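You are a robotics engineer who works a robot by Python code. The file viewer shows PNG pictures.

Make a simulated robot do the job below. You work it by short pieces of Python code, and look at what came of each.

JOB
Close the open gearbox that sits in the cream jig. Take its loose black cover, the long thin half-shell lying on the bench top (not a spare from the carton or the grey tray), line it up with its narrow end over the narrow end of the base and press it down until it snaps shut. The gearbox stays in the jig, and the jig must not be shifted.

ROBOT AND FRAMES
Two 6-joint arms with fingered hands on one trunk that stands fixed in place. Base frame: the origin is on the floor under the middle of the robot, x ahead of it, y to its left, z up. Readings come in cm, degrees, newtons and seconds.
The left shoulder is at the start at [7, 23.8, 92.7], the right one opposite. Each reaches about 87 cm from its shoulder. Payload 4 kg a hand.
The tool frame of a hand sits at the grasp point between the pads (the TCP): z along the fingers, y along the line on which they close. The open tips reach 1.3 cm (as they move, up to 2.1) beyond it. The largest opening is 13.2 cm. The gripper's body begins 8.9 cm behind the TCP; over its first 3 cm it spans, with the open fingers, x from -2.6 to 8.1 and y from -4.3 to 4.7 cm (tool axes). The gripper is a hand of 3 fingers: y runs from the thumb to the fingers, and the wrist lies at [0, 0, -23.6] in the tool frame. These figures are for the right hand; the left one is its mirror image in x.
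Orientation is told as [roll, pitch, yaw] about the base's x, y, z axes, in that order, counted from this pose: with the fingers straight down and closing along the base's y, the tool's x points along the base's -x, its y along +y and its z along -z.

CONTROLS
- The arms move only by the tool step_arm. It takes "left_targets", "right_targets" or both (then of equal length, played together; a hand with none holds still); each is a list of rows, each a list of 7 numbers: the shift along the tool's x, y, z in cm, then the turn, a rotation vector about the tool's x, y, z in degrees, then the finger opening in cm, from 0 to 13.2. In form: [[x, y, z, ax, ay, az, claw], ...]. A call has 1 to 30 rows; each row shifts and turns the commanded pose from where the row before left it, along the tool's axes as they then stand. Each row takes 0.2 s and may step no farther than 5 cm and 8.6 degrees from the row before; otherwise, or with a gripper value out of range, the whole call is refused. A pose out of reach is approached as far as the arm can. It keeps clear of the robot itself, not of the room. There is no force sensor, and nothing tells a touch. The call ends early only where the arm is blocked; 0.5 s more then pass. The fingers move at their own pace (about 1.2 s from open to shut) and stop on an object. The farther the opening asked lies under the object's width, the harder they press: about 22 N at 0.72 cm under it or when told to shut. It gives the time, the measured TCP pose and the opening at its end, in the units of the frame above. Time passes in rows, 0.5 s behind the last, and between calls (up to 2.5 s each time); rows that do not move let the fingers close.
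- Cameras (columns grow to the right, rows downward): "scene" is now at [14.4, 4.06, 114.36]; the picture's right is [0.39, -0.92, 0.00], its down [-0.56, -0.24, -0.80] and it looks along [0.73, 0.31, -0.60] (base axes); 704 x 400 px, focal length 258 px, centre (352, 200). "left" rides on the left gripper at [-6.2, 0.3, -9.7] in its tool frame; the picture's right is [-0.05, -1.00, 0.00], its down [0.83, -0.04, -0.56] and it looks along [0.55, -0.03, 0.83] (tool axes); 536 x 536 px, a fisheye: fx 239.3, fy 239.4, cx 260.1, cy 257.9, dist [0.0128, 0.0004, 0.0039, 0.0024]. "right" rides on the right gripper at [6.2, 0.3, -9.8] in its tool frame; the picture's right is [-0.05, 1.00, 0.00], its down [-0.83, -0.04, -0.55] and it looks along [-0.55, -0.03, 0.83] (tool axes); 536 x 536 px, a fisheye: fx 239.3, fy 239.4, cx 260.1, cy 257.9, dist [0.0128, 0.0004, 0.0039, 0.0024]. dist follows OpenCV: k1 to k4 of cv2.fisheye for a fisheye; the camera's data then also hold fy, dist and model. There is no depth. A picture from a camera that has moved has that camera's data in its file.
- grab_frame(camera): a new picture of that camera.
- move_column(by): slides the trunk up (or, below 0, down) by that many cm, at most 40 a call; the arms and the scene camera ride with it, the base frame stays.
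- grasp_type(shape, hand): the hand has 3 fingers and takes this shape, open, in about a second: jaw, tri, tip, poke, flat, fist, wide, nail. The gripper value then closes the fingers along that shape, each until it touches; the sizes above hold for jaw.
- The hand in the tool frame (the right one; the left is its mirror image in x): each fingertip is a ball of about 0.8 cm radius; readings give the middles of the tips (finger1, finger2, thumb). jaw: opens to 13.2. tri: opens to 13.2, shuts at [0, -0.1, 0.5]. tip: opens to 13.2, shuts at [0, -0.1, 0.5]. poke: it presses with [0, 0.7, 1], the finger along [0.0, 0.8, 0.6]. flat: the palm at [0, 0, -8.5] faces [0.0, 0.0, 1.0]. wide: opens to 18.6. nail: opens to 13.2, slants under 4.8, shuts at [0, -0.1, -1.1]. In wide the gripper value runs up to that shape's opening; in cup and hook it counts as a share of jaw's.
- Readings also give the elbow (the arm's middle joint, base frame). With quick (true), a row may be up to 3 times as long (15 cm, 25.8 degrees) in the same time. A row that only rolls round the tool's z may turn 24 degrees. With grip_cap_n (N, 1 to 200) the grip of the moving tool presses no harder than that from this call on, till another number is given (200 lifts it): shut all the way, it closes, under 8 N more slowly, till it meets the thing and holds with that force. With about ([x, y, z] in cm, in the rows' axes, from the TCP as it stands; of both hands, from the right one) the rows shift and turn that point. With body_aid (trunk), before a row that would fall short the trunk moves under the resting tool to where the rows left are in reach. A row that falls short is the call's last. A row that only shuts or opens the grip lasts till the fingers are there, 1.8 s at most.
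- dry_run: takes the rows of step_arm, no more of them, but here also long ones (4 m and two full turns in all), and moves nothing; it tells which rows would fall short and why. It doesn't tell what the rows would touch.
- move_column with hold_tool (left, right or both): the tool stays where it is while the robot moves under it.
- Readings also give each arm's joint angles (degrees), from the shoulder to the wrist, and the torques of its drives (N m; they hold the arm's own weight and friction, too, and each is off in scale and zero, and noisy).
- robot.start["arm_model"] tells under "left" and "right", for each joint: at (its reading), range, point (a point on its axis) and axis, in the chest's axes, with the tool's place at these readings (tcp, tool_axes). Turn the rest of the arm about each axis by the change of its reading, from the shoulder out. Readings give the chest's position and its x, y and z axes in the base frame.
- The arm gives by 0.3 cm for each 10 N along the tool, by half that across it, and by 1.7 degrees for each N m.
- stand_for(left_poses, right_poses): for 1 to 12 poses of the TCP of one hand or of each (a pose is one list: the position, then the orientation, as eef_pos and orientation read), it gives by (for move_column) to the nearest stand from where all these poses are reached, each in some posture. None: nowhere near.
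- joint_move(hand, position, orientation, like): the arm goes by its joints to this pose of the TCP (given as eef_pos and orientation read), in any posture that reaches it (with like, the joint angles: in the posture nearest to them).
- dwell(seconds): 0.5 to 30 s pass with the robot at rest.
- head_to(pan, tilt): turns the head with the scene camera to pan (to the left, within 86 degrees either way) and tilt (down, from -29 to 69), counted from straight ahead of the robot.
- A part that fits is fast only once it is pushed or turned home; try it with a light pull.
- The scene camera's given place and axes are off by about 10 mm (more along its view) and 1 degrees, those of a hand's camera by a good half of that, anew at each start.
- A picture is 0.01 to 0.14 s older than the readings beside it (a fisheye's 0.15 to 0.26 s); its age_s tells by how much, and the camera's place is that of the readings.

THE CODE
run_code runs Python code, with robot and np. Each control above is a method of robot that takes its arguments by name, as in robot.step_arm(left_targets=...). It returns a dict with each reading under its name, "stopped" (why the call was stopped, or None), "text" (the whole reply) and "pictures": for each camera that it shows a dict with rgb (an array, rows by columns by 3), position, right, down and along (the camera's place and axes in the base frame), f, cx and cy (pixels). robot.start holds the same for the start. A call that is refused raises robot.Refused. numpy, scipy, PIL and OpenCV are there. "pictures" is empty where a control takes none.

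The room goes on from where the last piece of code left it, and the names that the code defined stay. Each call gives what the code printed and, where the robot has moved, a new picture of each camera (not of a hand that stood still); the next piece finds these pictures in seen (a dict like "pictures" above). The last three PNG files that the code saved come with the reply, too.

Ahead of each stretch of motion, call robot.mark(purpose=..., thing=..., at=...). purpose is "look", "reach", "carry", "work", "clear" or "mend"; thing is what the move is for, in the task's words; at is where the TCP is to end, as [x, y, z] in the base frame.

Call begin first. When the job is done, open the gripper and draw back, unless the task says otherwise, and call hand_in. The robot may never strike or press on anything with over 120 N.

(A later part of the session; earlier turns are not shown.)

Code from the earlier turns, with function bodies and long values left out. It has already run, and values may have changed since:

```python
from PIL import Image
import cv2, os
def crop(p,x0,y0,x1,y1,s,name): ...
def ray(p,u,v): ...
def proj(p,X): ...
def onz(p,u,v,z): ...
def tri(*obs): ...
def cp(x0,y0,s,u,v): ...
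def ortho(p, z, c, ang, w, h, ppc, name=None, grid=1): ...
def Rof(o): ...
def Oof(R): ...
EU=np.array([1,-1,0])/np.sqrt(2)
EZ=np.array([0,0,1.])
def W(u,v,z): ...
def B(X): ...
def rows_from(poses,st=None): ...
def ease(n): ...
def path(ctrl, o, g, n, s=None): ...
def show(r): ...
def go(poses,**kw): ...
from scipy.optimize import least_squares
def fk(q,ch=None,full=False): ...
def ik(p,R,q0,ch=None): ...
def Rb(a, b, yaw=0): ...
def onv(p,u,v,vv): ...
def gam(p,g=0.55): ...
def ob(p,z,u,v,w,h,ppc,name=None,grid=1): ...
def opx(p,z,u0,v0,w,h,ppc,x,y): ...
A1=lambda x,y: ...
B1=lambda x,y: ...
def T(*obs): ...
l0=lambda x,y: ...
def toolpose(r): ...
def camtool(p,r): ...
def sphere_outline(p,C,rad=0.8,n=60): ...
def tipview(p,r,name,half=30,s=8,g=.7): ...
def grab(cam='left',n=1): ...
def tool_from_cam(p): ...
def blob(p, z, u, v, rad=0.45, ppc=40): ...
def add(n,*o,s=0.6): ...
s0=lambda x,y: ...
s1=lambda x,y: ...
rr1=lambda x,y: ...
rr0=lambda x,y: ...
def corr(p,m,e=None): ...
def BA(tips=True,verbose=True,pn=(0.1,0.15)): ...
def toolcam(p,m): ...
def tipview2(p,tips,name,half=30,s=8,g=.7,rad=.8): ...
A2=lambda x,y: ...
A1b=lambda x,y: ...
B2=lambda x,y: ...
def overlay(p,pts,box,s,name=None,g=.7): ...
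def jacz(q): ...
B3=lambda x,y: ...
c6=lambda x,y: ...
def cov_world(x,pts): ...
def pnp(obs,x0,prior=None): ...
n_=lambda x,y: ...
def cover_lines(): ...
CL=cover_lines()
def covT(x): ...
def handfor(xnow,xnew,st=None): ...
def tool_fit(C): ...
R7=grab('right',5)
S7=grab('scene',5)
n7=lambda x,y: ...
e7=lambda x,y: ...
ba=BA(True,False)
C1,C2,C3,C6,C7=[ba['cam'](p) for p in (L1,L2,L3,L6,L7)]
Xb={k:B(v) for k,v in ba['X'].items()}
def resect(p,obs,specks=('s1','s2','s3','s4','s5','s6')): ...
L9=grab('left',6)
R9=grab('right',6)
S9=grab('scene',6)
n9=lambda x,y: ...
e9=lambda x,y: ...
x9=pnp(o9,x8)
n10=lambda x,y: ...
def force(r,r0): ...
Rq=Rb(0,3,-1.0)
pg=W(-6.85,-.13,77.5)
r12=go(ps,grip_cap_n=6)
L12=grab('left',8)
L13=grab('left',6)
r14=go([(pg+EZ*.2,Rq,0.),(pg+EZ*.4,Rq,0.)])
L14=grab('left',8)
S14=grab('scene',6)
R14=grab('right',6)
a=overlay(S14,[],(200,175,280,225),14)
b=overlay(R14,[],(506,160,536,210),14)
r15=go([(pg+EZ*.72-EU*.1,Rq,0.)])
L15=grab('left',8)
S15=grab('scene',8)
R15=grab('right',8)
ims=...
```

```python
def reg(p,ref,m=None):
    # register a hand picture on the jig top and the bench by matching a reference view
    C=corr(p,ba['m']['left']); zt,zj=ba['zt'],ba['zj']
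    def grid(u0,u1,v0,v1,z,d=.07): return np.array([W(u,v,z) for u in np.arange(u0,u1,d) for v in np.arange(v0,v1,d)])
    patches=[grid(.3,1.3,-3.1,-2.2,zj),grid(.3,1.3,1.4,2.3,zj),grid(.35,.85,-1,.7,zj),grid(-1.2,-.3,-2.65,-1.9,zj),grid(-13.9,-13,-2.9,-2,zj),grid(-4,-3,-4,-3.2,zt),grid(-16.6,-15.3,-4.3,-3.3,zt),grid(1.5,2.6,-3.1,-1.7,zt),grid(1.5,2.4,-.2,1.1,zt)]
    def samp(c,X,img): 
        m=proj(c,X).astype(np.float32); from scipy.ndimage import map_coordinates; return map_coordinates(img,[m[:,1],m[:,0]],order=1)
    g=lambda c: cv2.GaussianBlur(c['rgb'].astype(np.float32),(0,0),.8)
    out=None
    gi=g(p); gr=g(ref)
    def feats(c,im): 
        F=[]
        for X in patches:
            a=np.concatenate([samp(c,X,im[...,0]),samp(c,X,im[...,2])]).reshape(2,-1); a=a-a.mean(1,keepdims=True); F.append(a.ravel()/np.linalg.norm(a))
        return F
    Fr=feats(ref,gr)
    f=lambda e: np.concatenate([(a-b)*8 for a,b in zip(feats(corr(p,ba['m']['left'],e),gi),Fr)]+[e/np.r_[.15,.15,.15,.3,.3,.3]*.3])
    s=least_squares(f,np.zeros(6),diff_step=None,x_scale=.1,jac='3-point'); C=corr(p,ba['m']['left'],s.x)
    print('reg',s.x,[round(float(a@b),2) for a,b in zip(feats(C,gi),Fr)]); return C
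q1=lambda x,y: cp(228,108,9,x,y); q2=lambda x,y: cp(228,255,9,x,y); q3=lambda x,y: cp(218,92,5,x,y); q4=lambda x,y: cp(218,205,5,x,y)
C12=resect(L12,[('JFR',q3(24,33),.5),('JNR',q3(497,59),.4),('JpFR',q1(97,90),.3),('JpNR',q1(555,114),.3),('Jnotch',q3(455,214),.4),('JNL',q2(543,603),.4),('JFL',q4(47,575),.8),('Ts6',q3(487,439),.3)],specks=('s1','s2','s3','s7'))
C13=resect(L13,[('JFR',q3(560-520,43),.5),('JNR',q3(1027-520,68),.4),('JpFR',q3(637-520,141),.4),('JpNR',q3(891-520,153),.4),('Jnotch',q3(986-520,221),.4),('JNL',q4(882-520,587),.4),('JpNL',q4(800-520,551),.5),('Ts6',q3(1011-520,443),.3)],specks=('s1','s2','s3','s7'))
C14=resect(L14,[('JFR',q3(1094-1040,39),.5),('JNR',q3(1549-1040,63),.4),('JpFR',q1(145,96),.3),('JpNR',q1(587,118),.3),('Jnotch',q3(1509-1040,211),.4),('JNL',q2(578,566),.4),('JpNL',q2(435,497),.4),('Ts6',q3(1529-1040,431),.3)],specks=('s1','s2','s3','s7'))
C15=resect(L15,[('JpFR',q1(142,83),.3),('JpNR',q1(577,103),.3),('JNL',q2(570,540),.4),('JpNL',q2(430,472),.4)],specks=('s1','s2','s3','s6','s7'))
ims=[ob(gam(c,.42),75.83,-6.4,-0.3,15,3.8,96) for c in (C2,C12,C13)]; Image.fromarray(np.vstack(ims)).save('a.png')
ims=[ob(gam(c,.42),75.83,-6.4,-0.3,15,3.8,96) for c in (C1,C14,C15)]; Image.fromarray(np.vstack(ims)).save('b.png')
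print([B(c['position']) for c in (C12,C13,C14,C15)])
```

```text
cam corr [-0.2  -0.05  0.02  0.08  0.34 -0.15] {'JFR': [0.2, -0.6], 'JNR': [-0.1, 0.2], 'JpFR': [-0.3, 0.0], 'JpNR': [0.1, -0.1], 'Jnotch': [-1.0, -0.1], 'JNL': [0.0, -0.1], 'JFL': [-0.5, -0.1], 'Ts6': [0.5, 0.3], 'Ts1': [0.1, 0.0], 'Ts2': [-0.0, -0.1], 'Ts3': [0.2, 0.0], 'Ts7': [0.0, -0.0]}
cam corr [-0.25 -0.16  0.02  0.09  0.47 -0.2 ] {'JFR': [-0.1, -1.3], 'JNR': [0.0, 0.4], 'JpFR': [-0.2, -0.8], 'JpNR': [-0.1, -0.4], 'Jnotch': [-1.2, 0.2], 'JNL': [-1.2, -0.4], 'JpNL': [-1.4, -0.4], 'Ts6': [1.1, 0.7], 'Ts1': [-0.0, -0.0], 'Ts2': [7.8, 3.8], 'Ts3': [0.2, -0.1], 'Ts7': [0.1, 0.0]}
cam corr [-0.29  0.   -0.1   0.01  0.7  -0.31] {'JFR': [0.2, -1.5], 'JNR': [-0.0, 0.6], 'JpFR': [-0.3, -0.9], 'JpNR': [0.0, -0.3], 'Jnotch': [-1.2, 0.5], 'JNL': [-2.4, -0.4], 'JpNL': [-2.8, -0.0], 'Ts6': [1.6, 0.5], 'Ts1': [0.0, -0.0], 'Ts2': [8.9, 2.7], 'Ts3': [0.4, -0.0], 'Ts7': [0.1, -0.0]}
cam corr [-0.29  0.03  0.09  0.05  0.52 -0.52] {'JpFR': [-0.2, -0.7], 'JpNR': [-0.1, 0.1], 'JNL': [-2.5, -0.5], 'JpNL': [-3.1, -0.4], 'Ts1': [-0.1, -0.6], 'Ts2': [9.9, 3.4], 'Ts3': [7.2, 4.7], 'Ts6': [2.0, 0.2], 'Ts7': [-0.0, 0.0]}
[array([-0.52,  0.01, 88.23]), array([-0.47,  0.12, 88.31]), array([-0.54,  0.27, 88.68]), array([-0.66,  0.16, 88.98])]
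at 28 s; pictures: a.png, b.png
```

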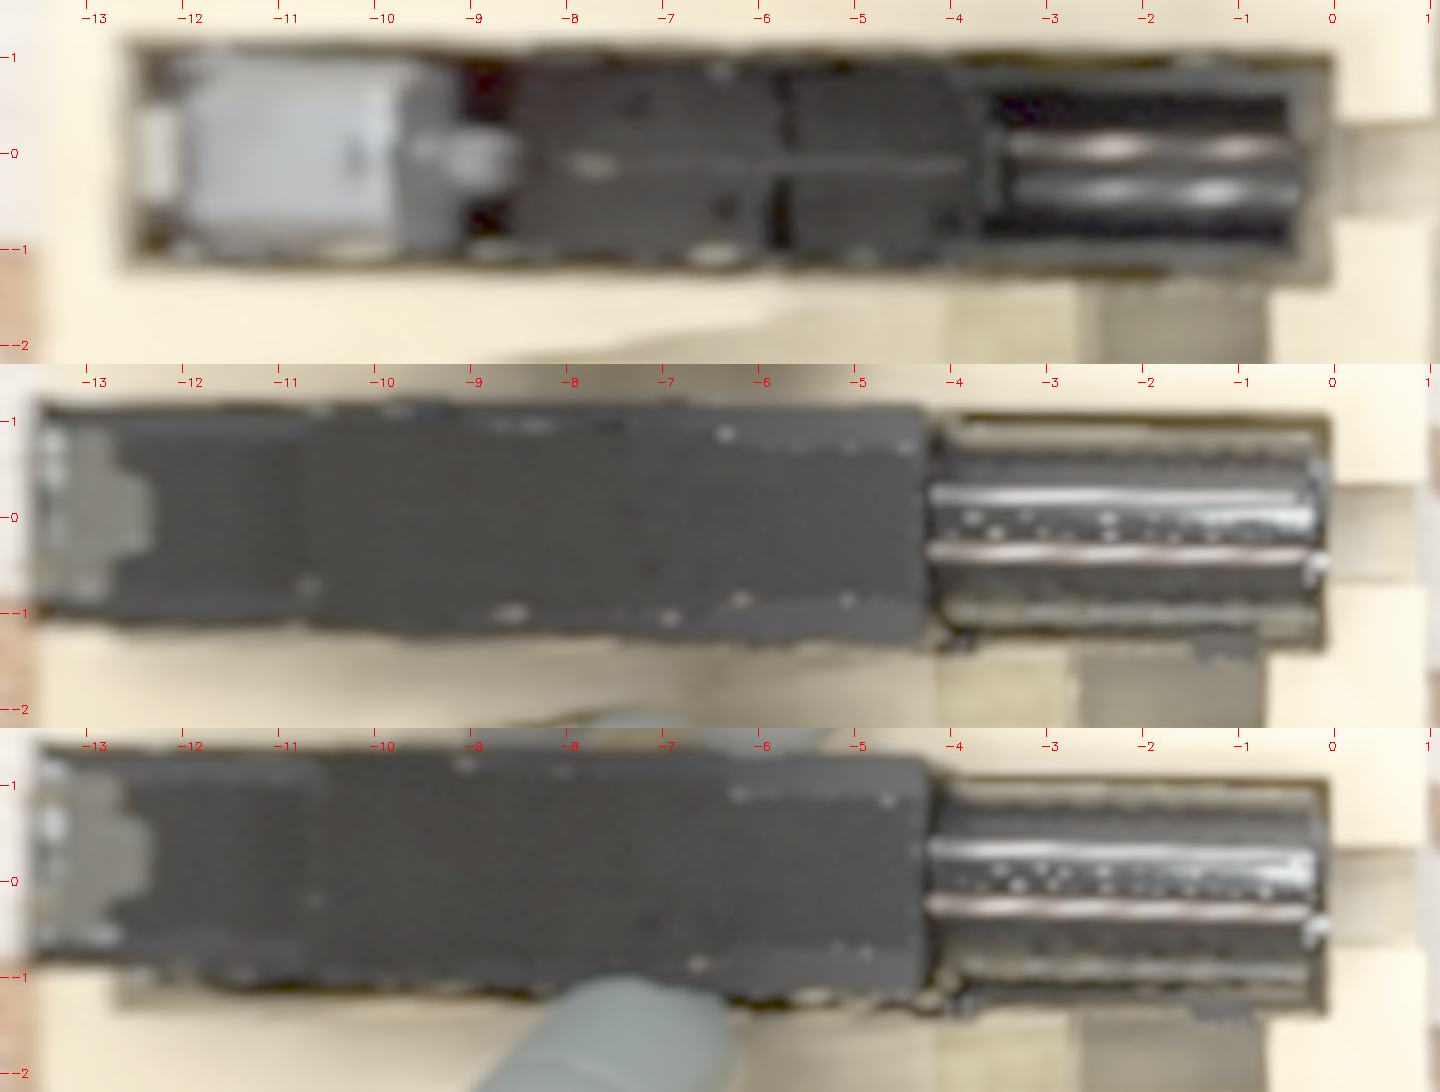

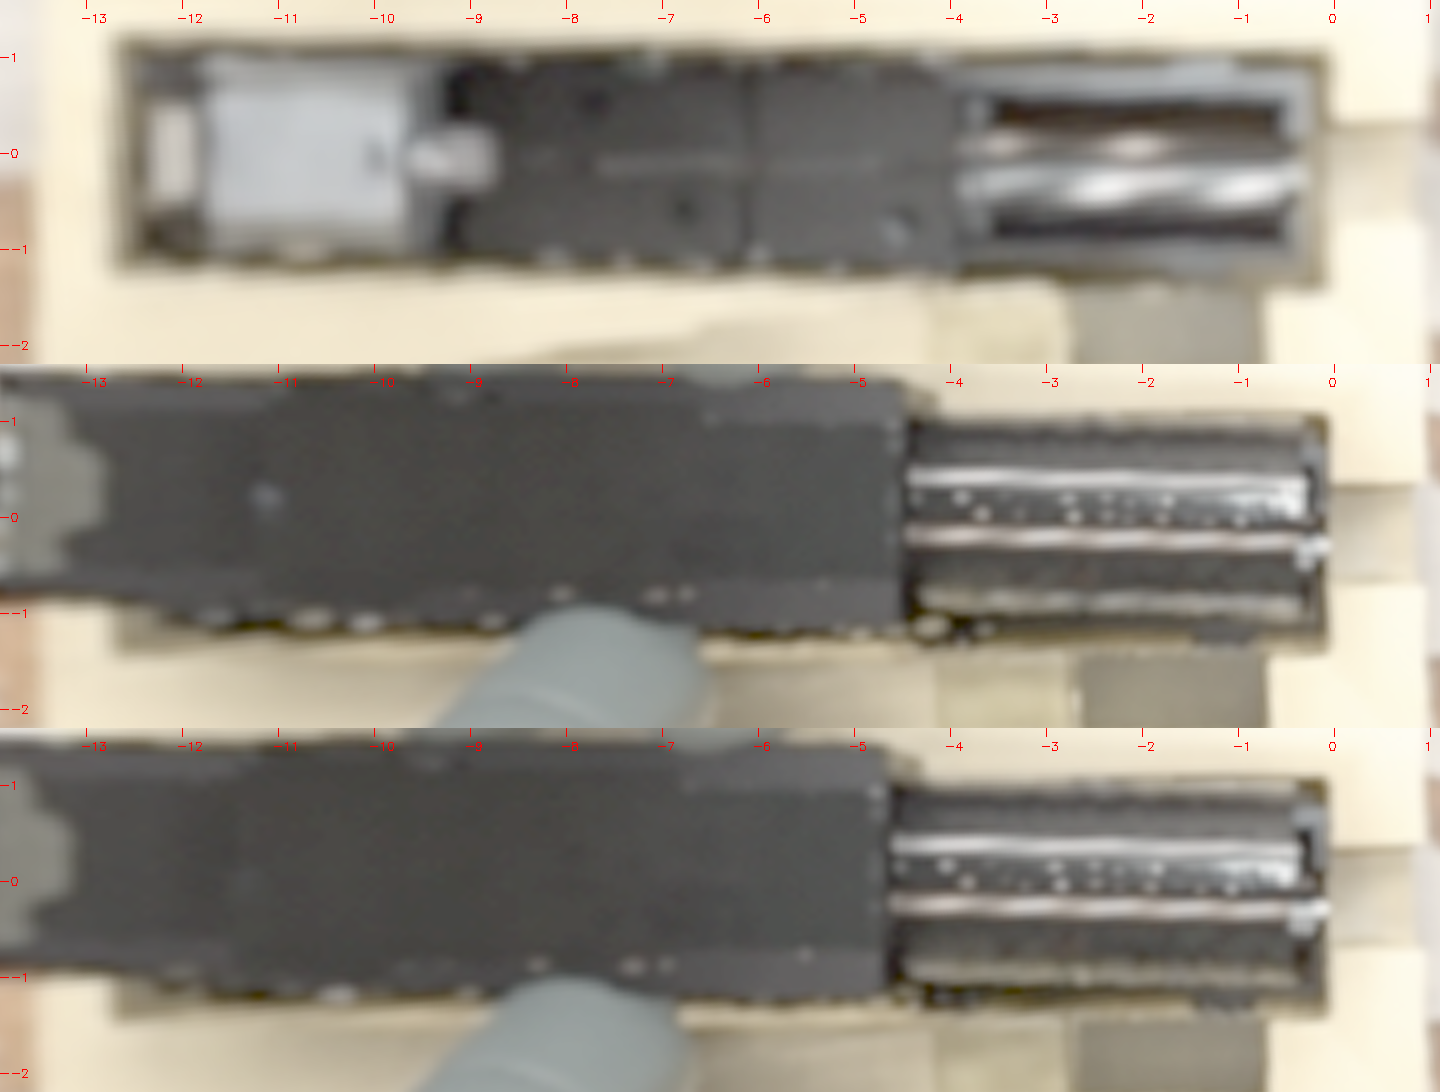

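```python
from scipy.ndimage import map_coordinates
def grid(u0,u1,v0,v1,z,d=.08): return np.array([W(u,v,z) for u in np.arange(u0,u1,d) for v in np.arange(v0,v1,d)])
zt,zj=ba['zt'],ba['zj']
PB=[grid(-4.1,-2.9,-4.1,-3.1,zt),grid(-17.0,-15.0,-4.5,-3.2,zt),grid(1.6,2.7,-3.1,-1.7,zt),grid(-18.8,-17.2,6.5,8,zt),grid(-19,-17,-3.2,-.5,zt),grid(-6,-2,-7.1,-6.0,zt),grid(-3.5,-.5,3.0,5.5,zt),grid(-16.6,-15.2,-6.7,-5.6,zt)]
def gimg(c): return cv2.GaussianBlur(c['rgb'].astype(np.float32)[...,2],(0,0),.7)
def feats(c,im,PP):
    F=[]
    for X in PP:
        m=proj(c,X); a=map_coordinates(im,[m[:,1],m[:,0]],order=3,prefilter=False); A=np.c_[X[:,:2]-X[:,:2].mean(0),np.ones(len(X))]; a=a-A@np.linalg.lstsq(A,a,rcond=None)[0]; F.append(a/np.linalg.norm(a))
    return F
def regb(p,ref,PP=PB,e0=None):
    gi=gimg(p); Fr=feats(ref,gimg(ref),PP)
    f=lambda e: np.concatenate([(a-b)*8 for a,b in zip(feats(corr(p,ba['m']['left'],e),gi,PP),Fr)]+[e/np.r_[.15,.15,.15,.3,.3,.3]*.3])
    def jac(e):
        return np.stack([(f(e+d)-f(e-d))/.02 for d in np.eye(6)*.01],1)
    s=least_squares(f,np.r_[-.15,-.05,0,0,.3,-.2] if e0 is None else e0,jac=jac); C=corr(p,ba['m']['left'],s.x)
    print('reg',s.x,[round(float(a@b),2) for a,b in zip(feats(C,gi,PP),Fr)]); return C
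Cb={n:regb(p,C6) for n,p in (('9',L9),('12',L12),('13',L13),('14',L14),('15',L15))}
JP={'12':dict(JpFR=q1(97,90),JpNR=q1(555,114),JNL=q2(543,603)),'13':dict(JpFR=q3(117,141),JpNR=q3(371,153),JNL=q4(362,587),JpNL=q4(280,551)),'14':dict(JpFR=q1(145,96),JpNR=q1(587,118),JNL=q2(578,566),JpNL=q2(435,497)),'15':dict(JpFR=q1(142,83),JpNR=q1(577,103),JNL=q2(570,540),JpNL=q2(430,472)),'9':dict(JpFR=n9(183,240),JpNR=n9(572,260),JNL=e9(638,530))}
for n in Cb: print(n,{k:(B(onz(Cb[n],*px,zj))-Xb[k])[:2].round(2).tolist() for k,px in JP[n].items()})
ims=[ob(gam(c,.6),zj,-6.4,-0.5,20,7,60) for c in (C2,Cb['12'],Cb['15'])]; Image.fromarray(np.vstack(ims)).save('a.png')
ims=[ob(gam(c,.8),zt,-7,0,28,17,36) for c in (C6,Cb['15'])]; Image.fromarray(np.vstack(ims)).save('b.png')
```

```text
reg [ 0.39 -0.11 -0.03  0.01 -0.87 -0.8 ] [0.83, 0.99, 1.0, 0.22, 0.82, 0.97, 0.95, 0.34]
reg [-0.07 -0.04  0.03  0.16  0.07 -0.16] [0.54, 1.0, 1.0, 0.88, 0.85, 1.0, 0.91, 0.98]
reg [ 0.16 -0.22 -0.04 -0.07 -0.64 -0.19] [0.59, 1.0, 0.96, 0.55, 0.83, 0.99, 0.93, 0.94]
reg [ 0.07 -0.04 -0.15 -0.01 -0.2  -0.07] [0.67, 0.99, 0.98, 0.76, 0.84, 0.99, 0.92, 0.98]
reg [-0.08 -0.01  0.09  0.11  0.14  0.09] [0.66, 0.99, 0.98, 0.49, 0.84, 1.0, 0.92, 0.97]
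9 {'JpFR': [0.02, -0.09], 'JpNR': [0.0, -0.07], 'JNL': [-0.03, -0.02]}
12 {'JpFR': [0.0, -0.09], 'JpNR': [-0.01, -0.07], 'JNL': [0.02, -0.04]}
13 {'JpFR': [0.02, -0.21], 'JpNR': [0.02, -0.2], 'JNL': [-0.04, -0.17], 'JpNL': [-0.04, -0.18]}
14 {'JpFR': [0.03, -0.23], 'JpNR': [0.03, -0.22], 'JNL': [-0.02, -0.26], 'JpNL': [0.03, -0.28]}
15 {'JpFR': [0.02, -0.22], 'JpNR': [0.03, -0.21], 'JNL': [0.0, -0.23], 'JpNL': [0.03, -0.28]}
at 28 s; pictures: a.png, b.png
```

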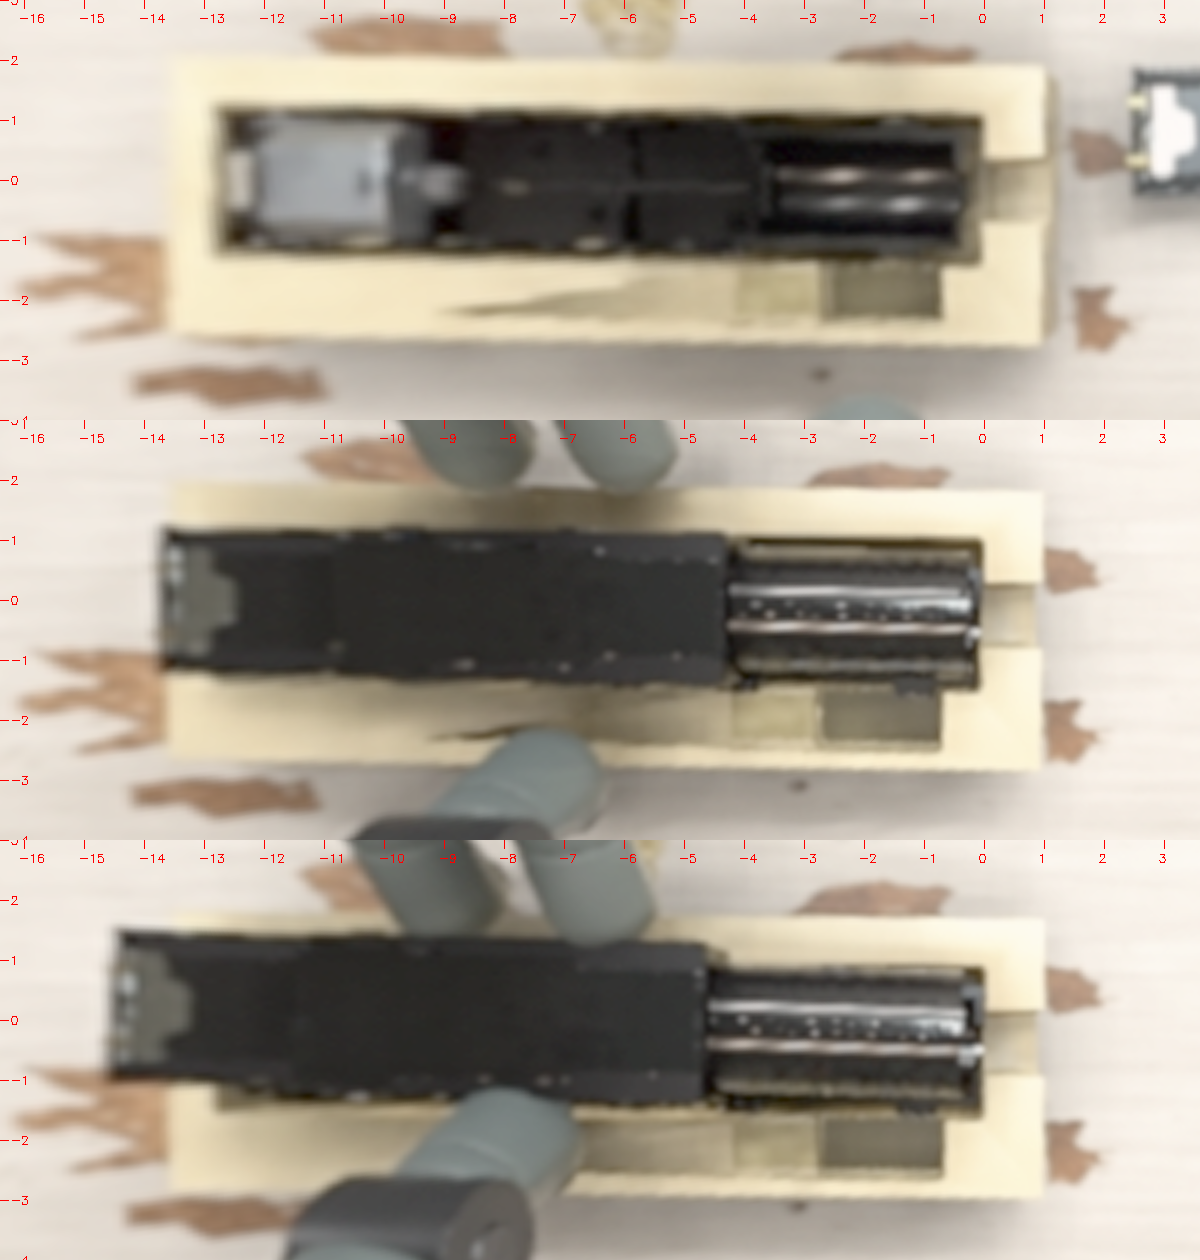

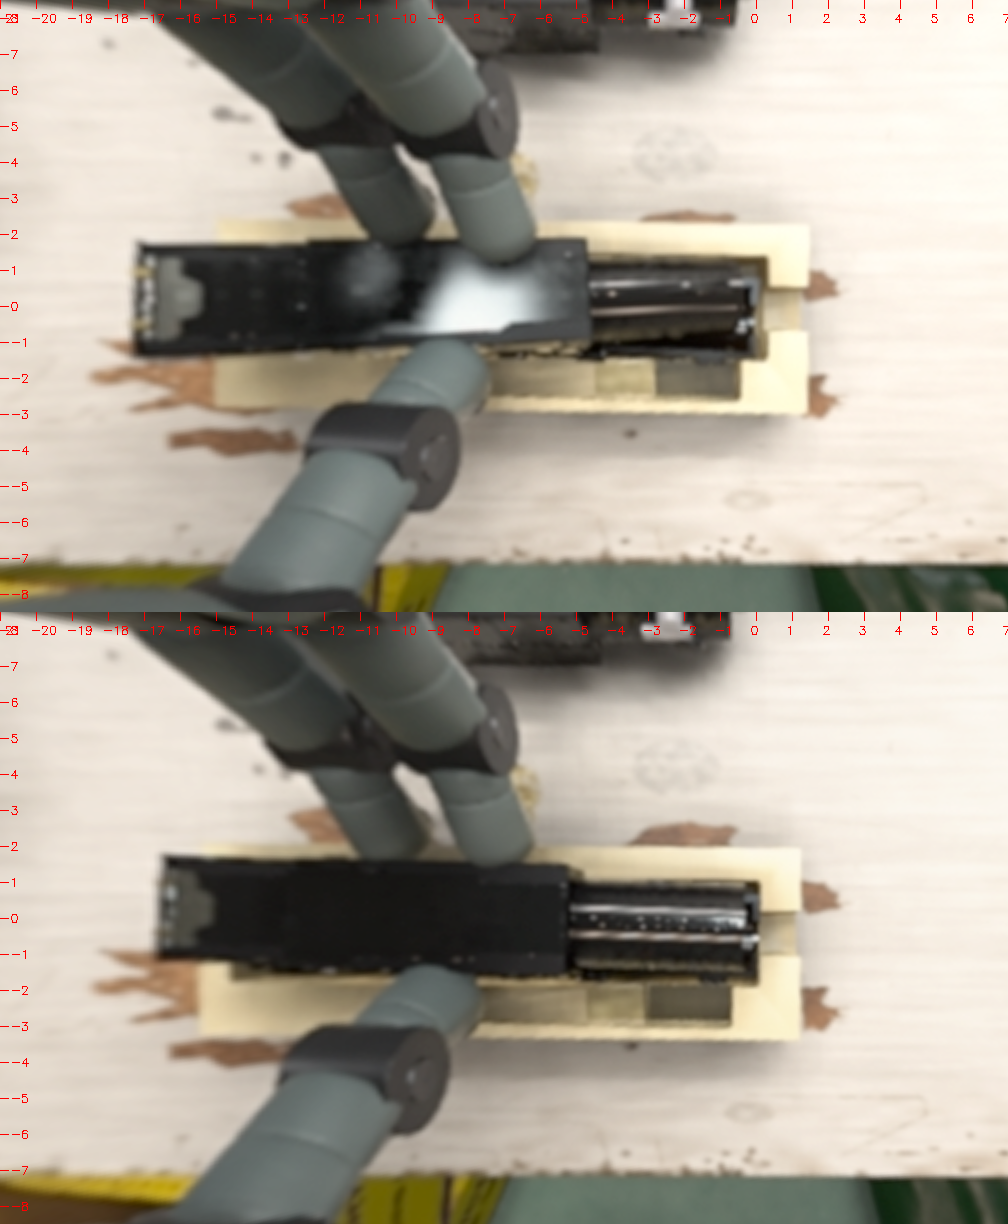

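```python
PB=[grid(-16.9,-15.0,-4.5,-3.2,zt),grid(1.6,2.7,-3.1,-1.7,zt),grid(1.6,2.6,0,1.2,zt),grid(-18.3,-17.5,6.8,7.8,zt),grid(-19,-17.6,-2.4,-.5,zt),grid(-6,-2,-7.0,-6.0,zt),grid(-3.7,-.7,3.2,5.3,zt),grid(-16.6,-15.2,-6.7,-5.6,zt),grid(1,7,-6.9,-5,zt),grid(-1.2,.6,-6,-4.9,zt)]
Cb={n:regb(p,C6,PB) for n,p in (('12',L12),('14',L14),('15',L15))}
for n in Cb: print(n,B(Cb[n]['position']),{k:(B(onz(Cb[n],*px,zj))-Xb[k])[:2].round(2).tolist() for k,px in JP[n].items()})
def zoom(c,z,u,v,w,h,ppc,g=.42):
    im=ortho(gam(c,g),z,W(u,v,0),-45,w,h,ppc,None,0); H,Wd=im.shape[:2]
    for i in np.arange(np.ceil((u-w/2)*2)/2,u+w/2,.5):
        x=int(Wd/2+(i-u)*ppc); cv2.line(im,(x,0),(x,8),(255,0,0),1); cv2.putText(im,f'{i:g}',(x-8,22),0,0.4,(255,0,0),1)
        for j in np.arange(np.ceil((v-h/2)*2)/2,v+h/2,.5): cv2.circle(im,(x,int(H/2-(j-v)*ppc)),1,(255,0,0),-1)
    for i in np.arange(np.ceil((v-h/2)*2)/2,v+h/2,.5):
        y=int(H/2-(i-v)*ppc); cv2.line(im,(0,y),(8,y),(255,0,0),1); cv2.putText(im,f'{i:g}',(10,y+4),0,0.4,(255,0,0),1)
    return im
Image.fromarray(np.vstack([np.hstack([zoom(c,75.83,-2.2,-.3,5,3.4,150) for c in cs]) for cs in ((C1,C2),(Cb['14'],Cb['15']))])).save('a.png')
Image.fromarray(np.vstack([np.hstack([zoom(c,75.83,-11,-.3,5,3.4,150) for c in cs]) for cs in ((C1,C2),(Cb['14'],Cb['15']))])).save('b.png')
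```

```text
reg [-0.05 -0.05  0.03  0.11  0.04 -0.16] [1.0, 1.0, 1.0, 1.0, 1.0, 0.99, 0.93, 0.98, 1.0, 0.99]
reg [ 0.05  0.02 -0.12  0.1  -0.1  -0.18] [1.0, 1.0, 1.0, 0.97, 1.0, 1.0, 0.92, 0.99, 1.0, 0.99]
reg [-0.02 -0.02  0.11  0.01 -0.   -0.09] [1.0, 1.0, 1.0, 0.95, 0.99, 1.0, 0.93, 0.98, 0.99, 0.99]
12 [-0.52 -0.13 88.21] {'JpFR': [0.01, -0.1], 'JpNR': [-0.01, -0.07], 'JNL': [0.02, -0.04]}
14 [-0.53 -0.07 88.71] {'JpFR': [-0.01, -0.23], 'JpNR': [-0.01, -0.21], 'JNL': [-0.03, -0.28], 'JpNL': [0.01, -0.3]}
15 [-0.62 -0.1  88.94] {'JpFR': [0.0, -0.23], 'JpNR': [0.02, -0.21], 'JNL': [-0.0, -0.26], 'JpNL': [0.02, -0.3]}
at 28 s; pictures: a.png, b.png
```

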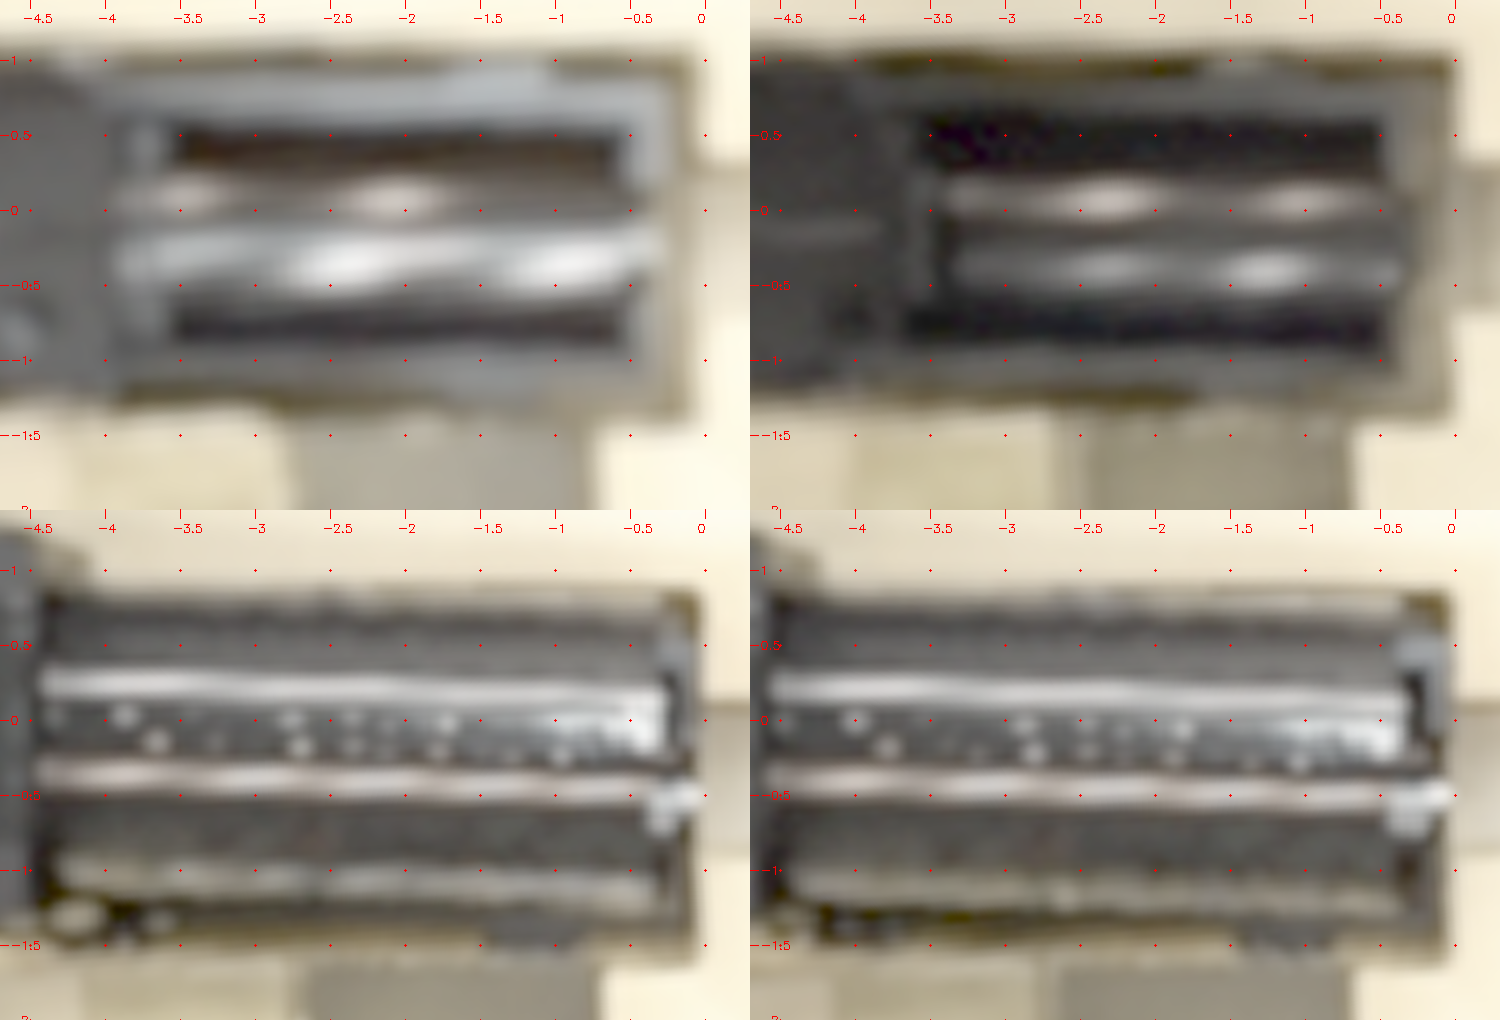

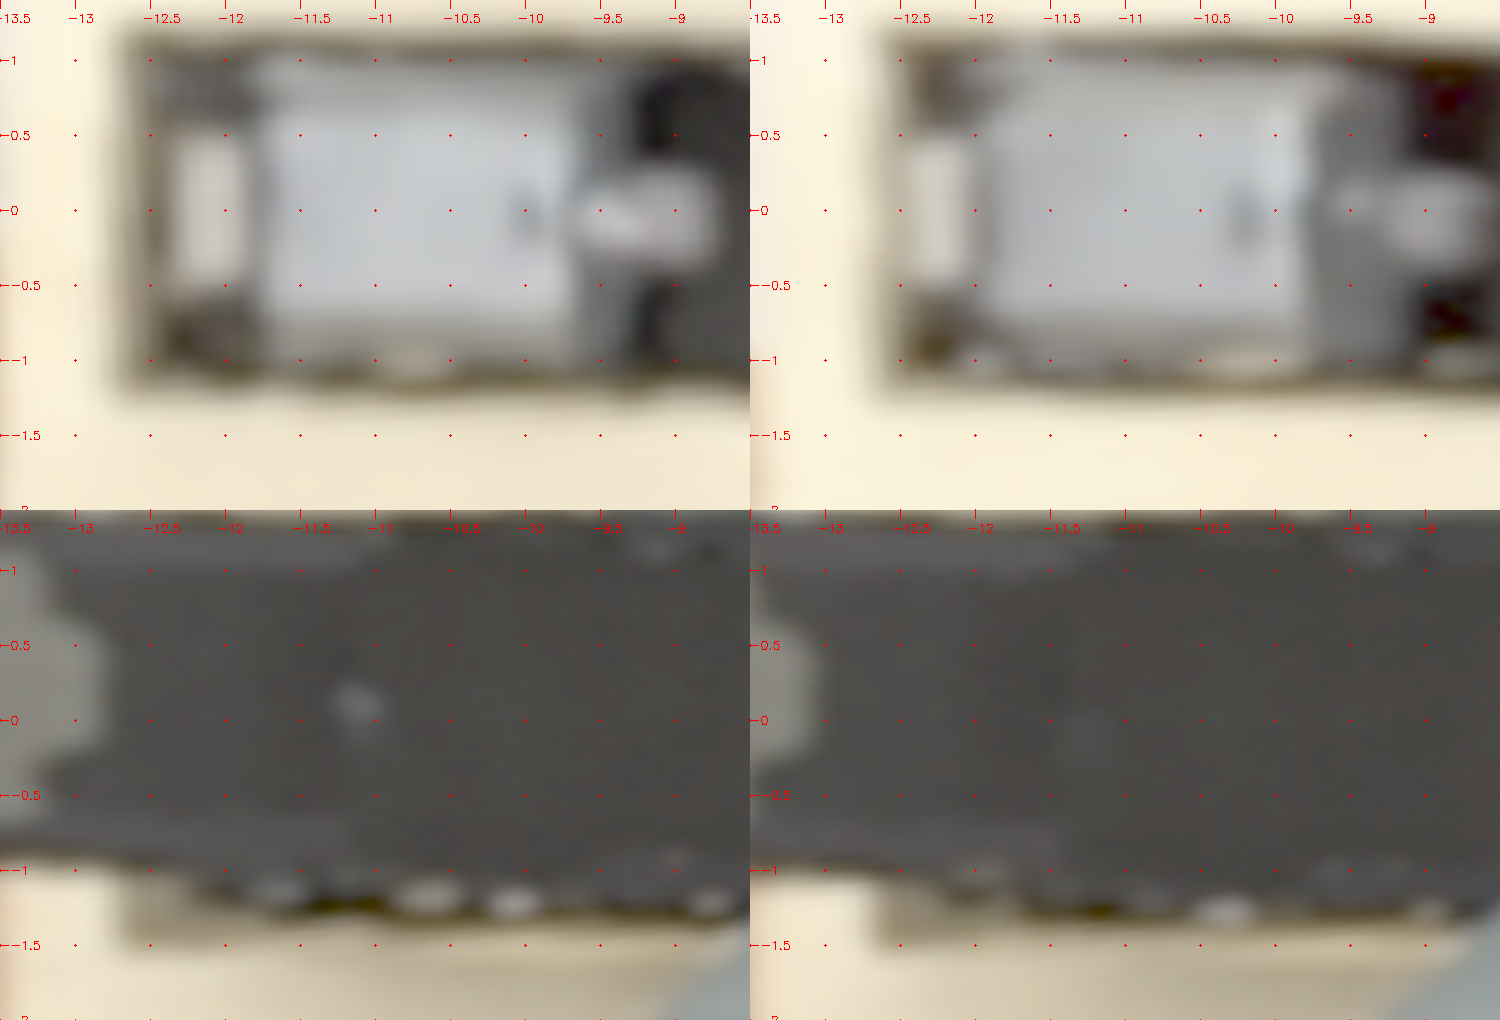

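```python
xb=np.array([-6.16,-0.315,75.85,0,0,-1.14])
def covobs(C,d):
    s=dict(CwF=.5,CwN=.5,Cpin1=.7,Cpin2=.7,Cwhite=.5,Cfar=.6,Cnear=.6,Capex=.7)
    return [(C,k,px,s[k]) for k,px in d.items()]
d15=dict(CwF=q2(68,600),CwN=q2(357,616),Cpin1=q2(143,597),Cpin2=q2(278,604),Cwhite=q2(217,501),Cfar=q1(73,820),Cnear=q1(492,845),Capex=q1(336,140))
d12=dict(CwF=q2(82,602),CwN=q2(372,614),Cpin1=q2(162,598),Cpin2=q2(295,603),Cwhite=q2(232,500),Cfar=q1(75,815),Cnear=q1(497,838),Capex=q1(318,130))
x12=pnp(covobs(Cb['12'],d12),x9); x15=pnp(covobs(Cb['15'],d15),x9); x14=pnp(covobs(Cb['14'],d15),x9)
for n,r in (('12',r12),('14',r14),('15',r15)):
    P,Q=tool_fit(Cb[n]); print(n,'tool',B(P),Oof(Q),'tips',B(P+np.array(r['left_fingertips'])@Q.T).round(2).tolist())
BLb=CL[np.abs(CL[:,2])<1e-6]
a=overlay(L15,proj(Cb['15'],cov_world(x15,CL)),(215,105,315,335),6,g=.42); b=overlay(L15,proj(Cb['15'],cov_world(xb,BLb)),(215,105,315,335),6,g=.42)
Image.fromarray(np.hstack([a,b])).save('a.png')
```

```text
centre uvz, roll pitch yaw [-6.35 -0.11 76.06  0.5  -1.35 -0.97] +- [0.03 0.03 0.07 1.43 0.53 0.14] res 1.4
centre uvz, roll pitch yaw [-6.48 -0.01 76.74  0.41 -1.41 -1.86] +- [0.03 0.03 0.07 1.43 0.54 0.14] res 1.3
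centre uvz, roll pitch yaw [-6.4   0.03 76.52  0.47 -1.36 -1.85] +- [0.03 0.03 0.07 1.43 0.54 0.14] res 1.3
12 tool [-6.67 -0.12 77.34] [  0.02  -3.05 -45.96] tips [[-5.42, 2.43, 76.82], [-7.86, 2.44, 76.79], [-6.66, -2.86, 76.87]]
14 tool [-6.68 -0.02 77.83] [  0.21  -3.06 -46.  ] tips [[-5.39, 1.78, 77.46], [-7.77, 1.89, 77.33], [-6.65, -1.73, 77.4]]
15 tool [-6.75 -0.06 78.05] [  0.15  -3.12 -46.01] tips [[-5.46, 1.74, 77.69], [-7.84, 1.85, 77.55], [-6.72, -1.77, 77.62]]
at 28 s; pictures: a.png
```

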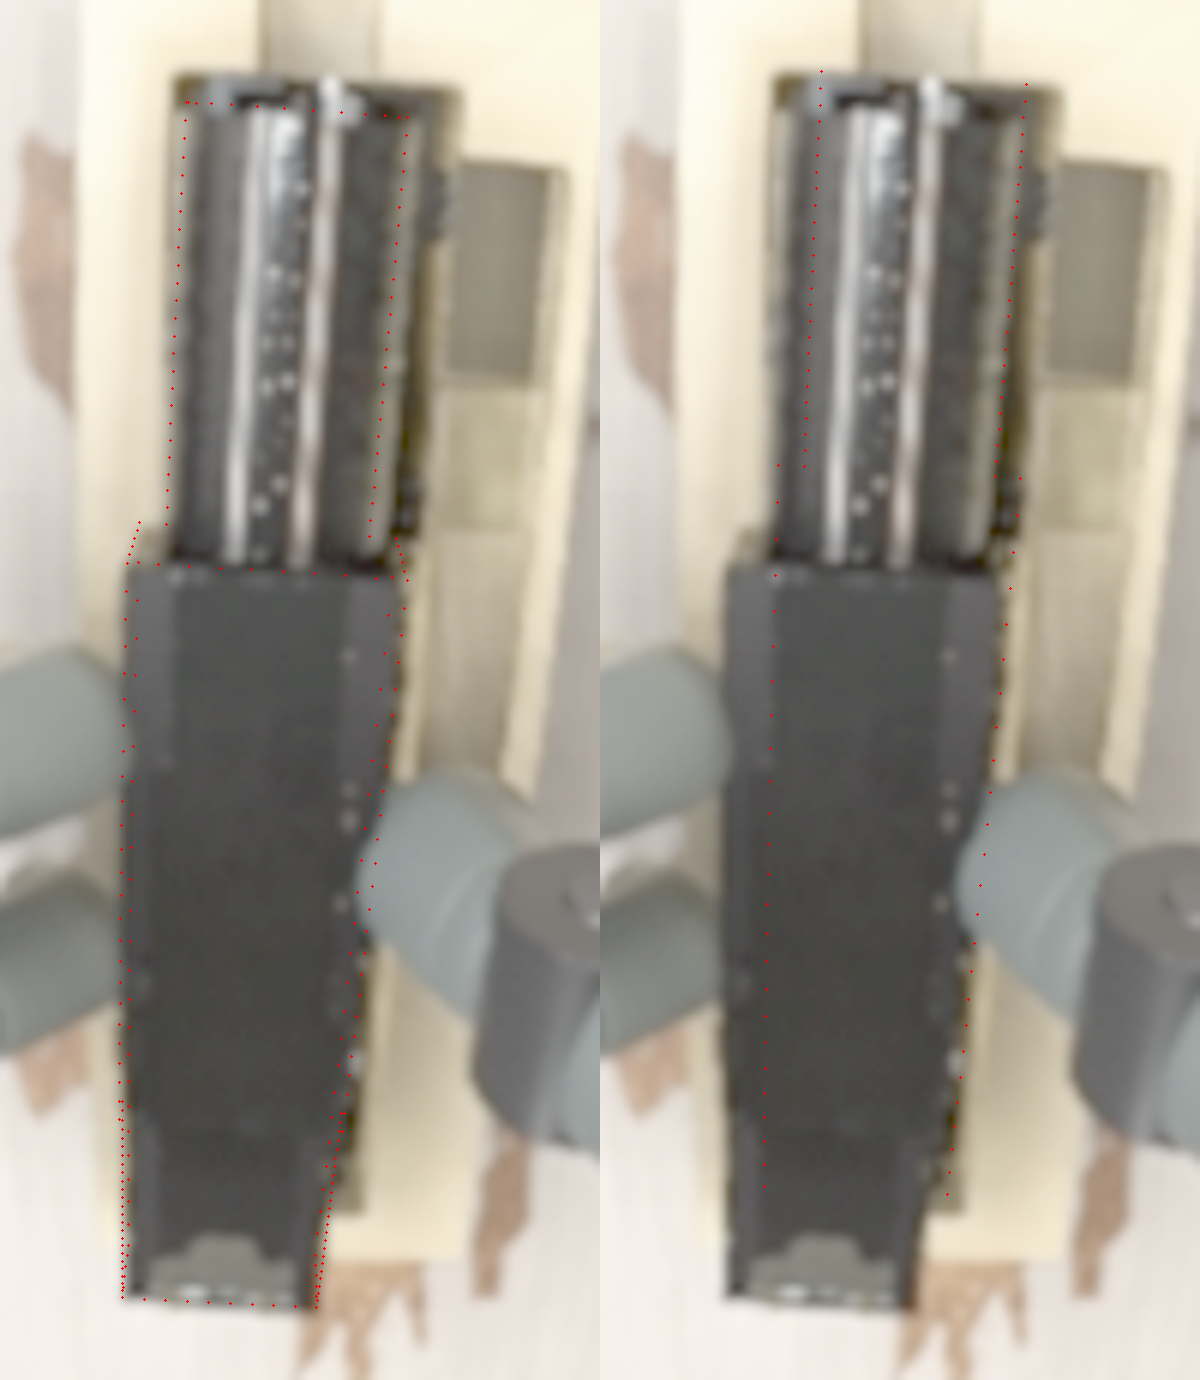

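```python
xn=x15.copy(); xn[3:5]=0; xn[2]=75.85+0.68
t1=np.array([-6.18,-0.315,75.85+.62,0,0,-1.14]); t2=t1.copy(); t2[2]=75.85+.22
ps=[(*handfor(xn,t),0.) for t in (t1,(t1+t2)/2,t2)]
robot.mark(purpose='mend',thing='loose black cover',at=[float(v) for v in ps[-1][0]])
r16=go(ps); print('force',force(r16,r12))
L16=grab('left',8); Cb['16']=regb(L16,C6,PB)
P,Q=tool_fit(Cb['16']); print('tool',B(P),Oof(Q)); x16=pnp(covobs(Cb['16'],d15),x15)
Image.fromarray(np.hstack([zoom(c,75.83,-2.2,-.3,5,3.4,150) for c in (Cb['15'],Cb['16'])])).save('a.png')
Image.fromarray(np.hstack([zoom(c,75.83,-11.5,-.3,6,4.4,125) for c in (Cb['15'],Cb['16'])])).save('b.png')
overlay(L16,proj(Cb['16'],cov_world(x16,CL)),(215,105,315,335),5,'c.png',g=.42)
```

```text
t 28.4 stopped None | uvz [-6.7  -0.16 77.74] cmd [-6.65 -0.44 77.76] ori [-0.1, -3.0, -45.2] open 2.06
  tips [[-1.24, 1.82, 0.44], [1.15, 1.89, 0.45], [-0.04, -1.71, 0.43]] q [60.7, 40.0, 0.0, 48.7, -156.8, 113.0, -161.7] tau [15.78, 5.87, 0.91, 5.47, 0.03, -0.08, 0.12]
force [0.27 0.17 0.57]
reg [-0.82  0.08  0.25  0.6   2.77  1.07] [0.96, 0.91, 0.94, 0.6, 0.81, 0.95, 0.88, 0.97, 0.97, 0.99]
tool [-6.59 -0.12 77.53] [ -2.96  -3.84 -44.54]
centre uvz, roll pitch yaw [-6.29 -0.14 76.22 -2.69 -2.18 -0.48] +- [0.03 0.03 0.07 1.43 0.53 0.14] res 1.3
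at 28 s; pictures: scene, left, a.png, b.png, c.png
```

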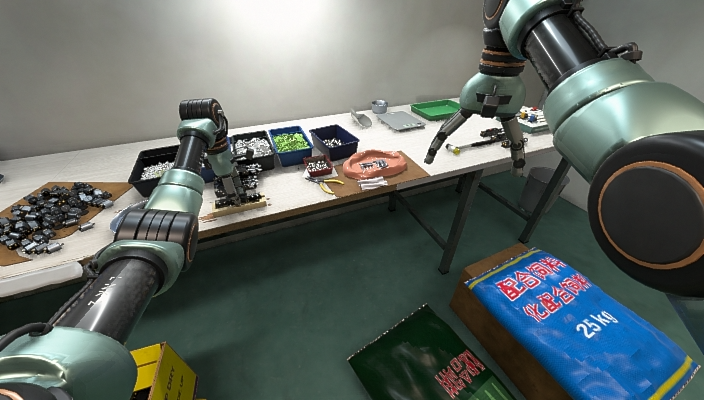

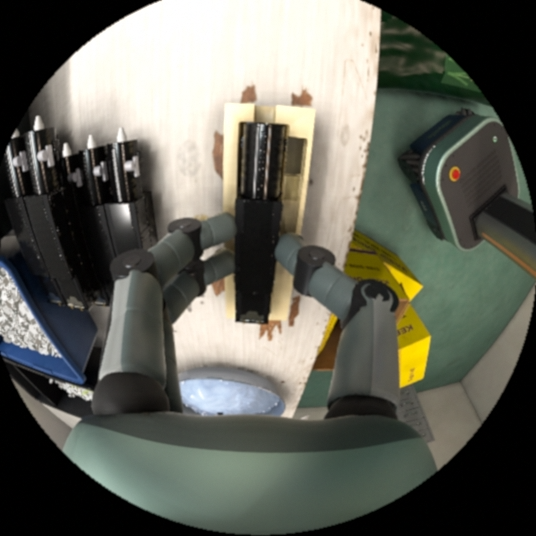

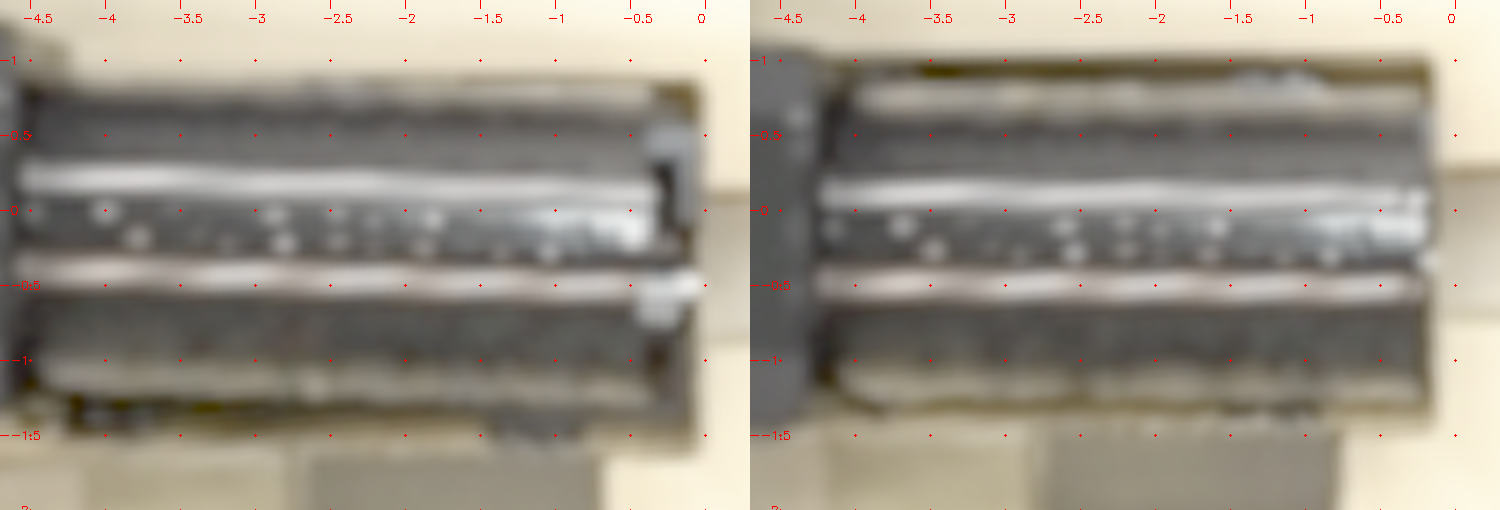

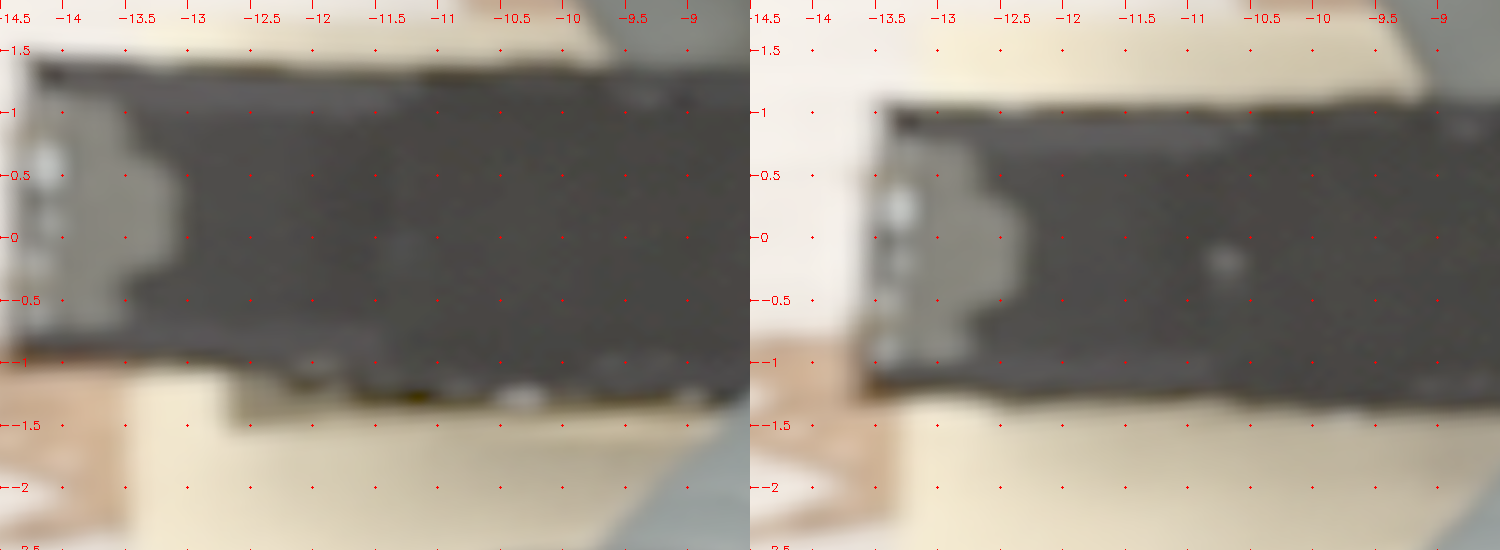

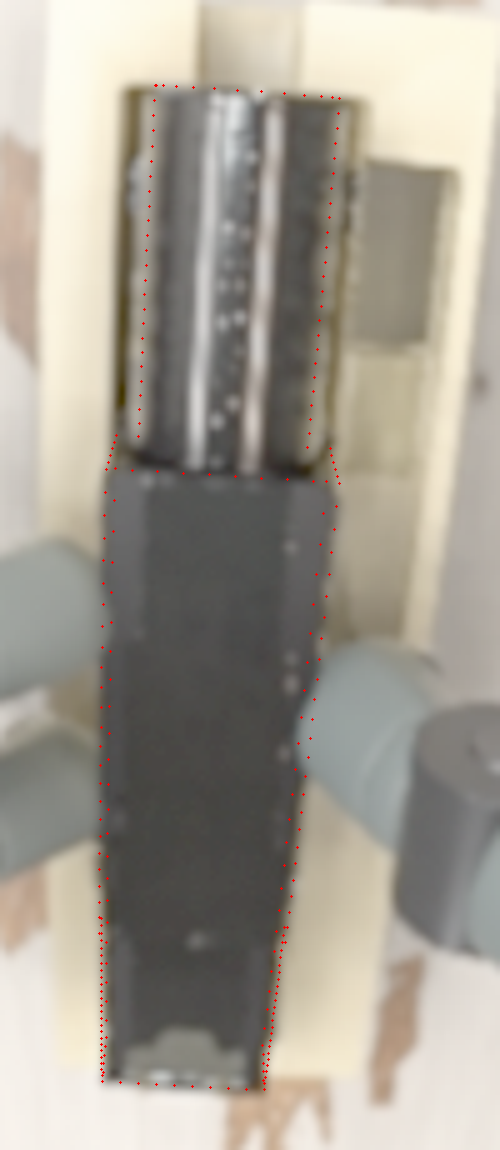

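```python
def regm(p,ref=None,PP=None):
    ref=ref or Cb['15']; PP=PP or PB; gi=gimg(p); Fr=feats(ref,gimg(ref),PP); best=None
    for dx in np.arange(-.4,.41,.1):
        for dy in np.arange(-.3,.31,.1):
            for dz in (-.2,0,.2):
                e=np.r_[dx,dy,dz,0,0,0]; sc=sum(a@b for a,b in zip(feats(corr(p,ba['m']['left'],e),gi,PP),Fr))
                if best is None or sc>best[0]: best=(sc,e)
    return regb(p,ref,PP,best[1])
Cb['16']=regm(L16)
P,Q=tool_fit(Cb['16']); print('tool',B(P),Oof(Q)); x16=pnp(covobs(Cb['16'],d15),x15)
Image.fromarray(np.hstack([zoom(c,75.83,-2.2,-.3,5,3.4,150) for c in (Cb['15'],Cb['16'])])).save('a.png')
Image.fromarray(np.vstack([ob(gam(c,.6),zj,-6.4,-0.5,20,7,60) for c in (Cb['15'],Cb['16'])])).save('b.png')
```

```text
reg [-0.  0.  0.  0.  0.  0.] [1.0, 0.99, 0.99, -0.61, 1.0, 0.98, 0.95, 0.96, 0.99, 0.98]
tool [-6.5  -0.33 77.77] [ -0.06  -3.11 -45.21]
centre uvz, roll pitch yaw [-6.22 -0.28 76.46  0.2  -1.41 -1.07] +- [0.03 0.03 0.07 1.43 0.54 0.14] res 1.3
at 28 s; pictures: a.png, b.png
```

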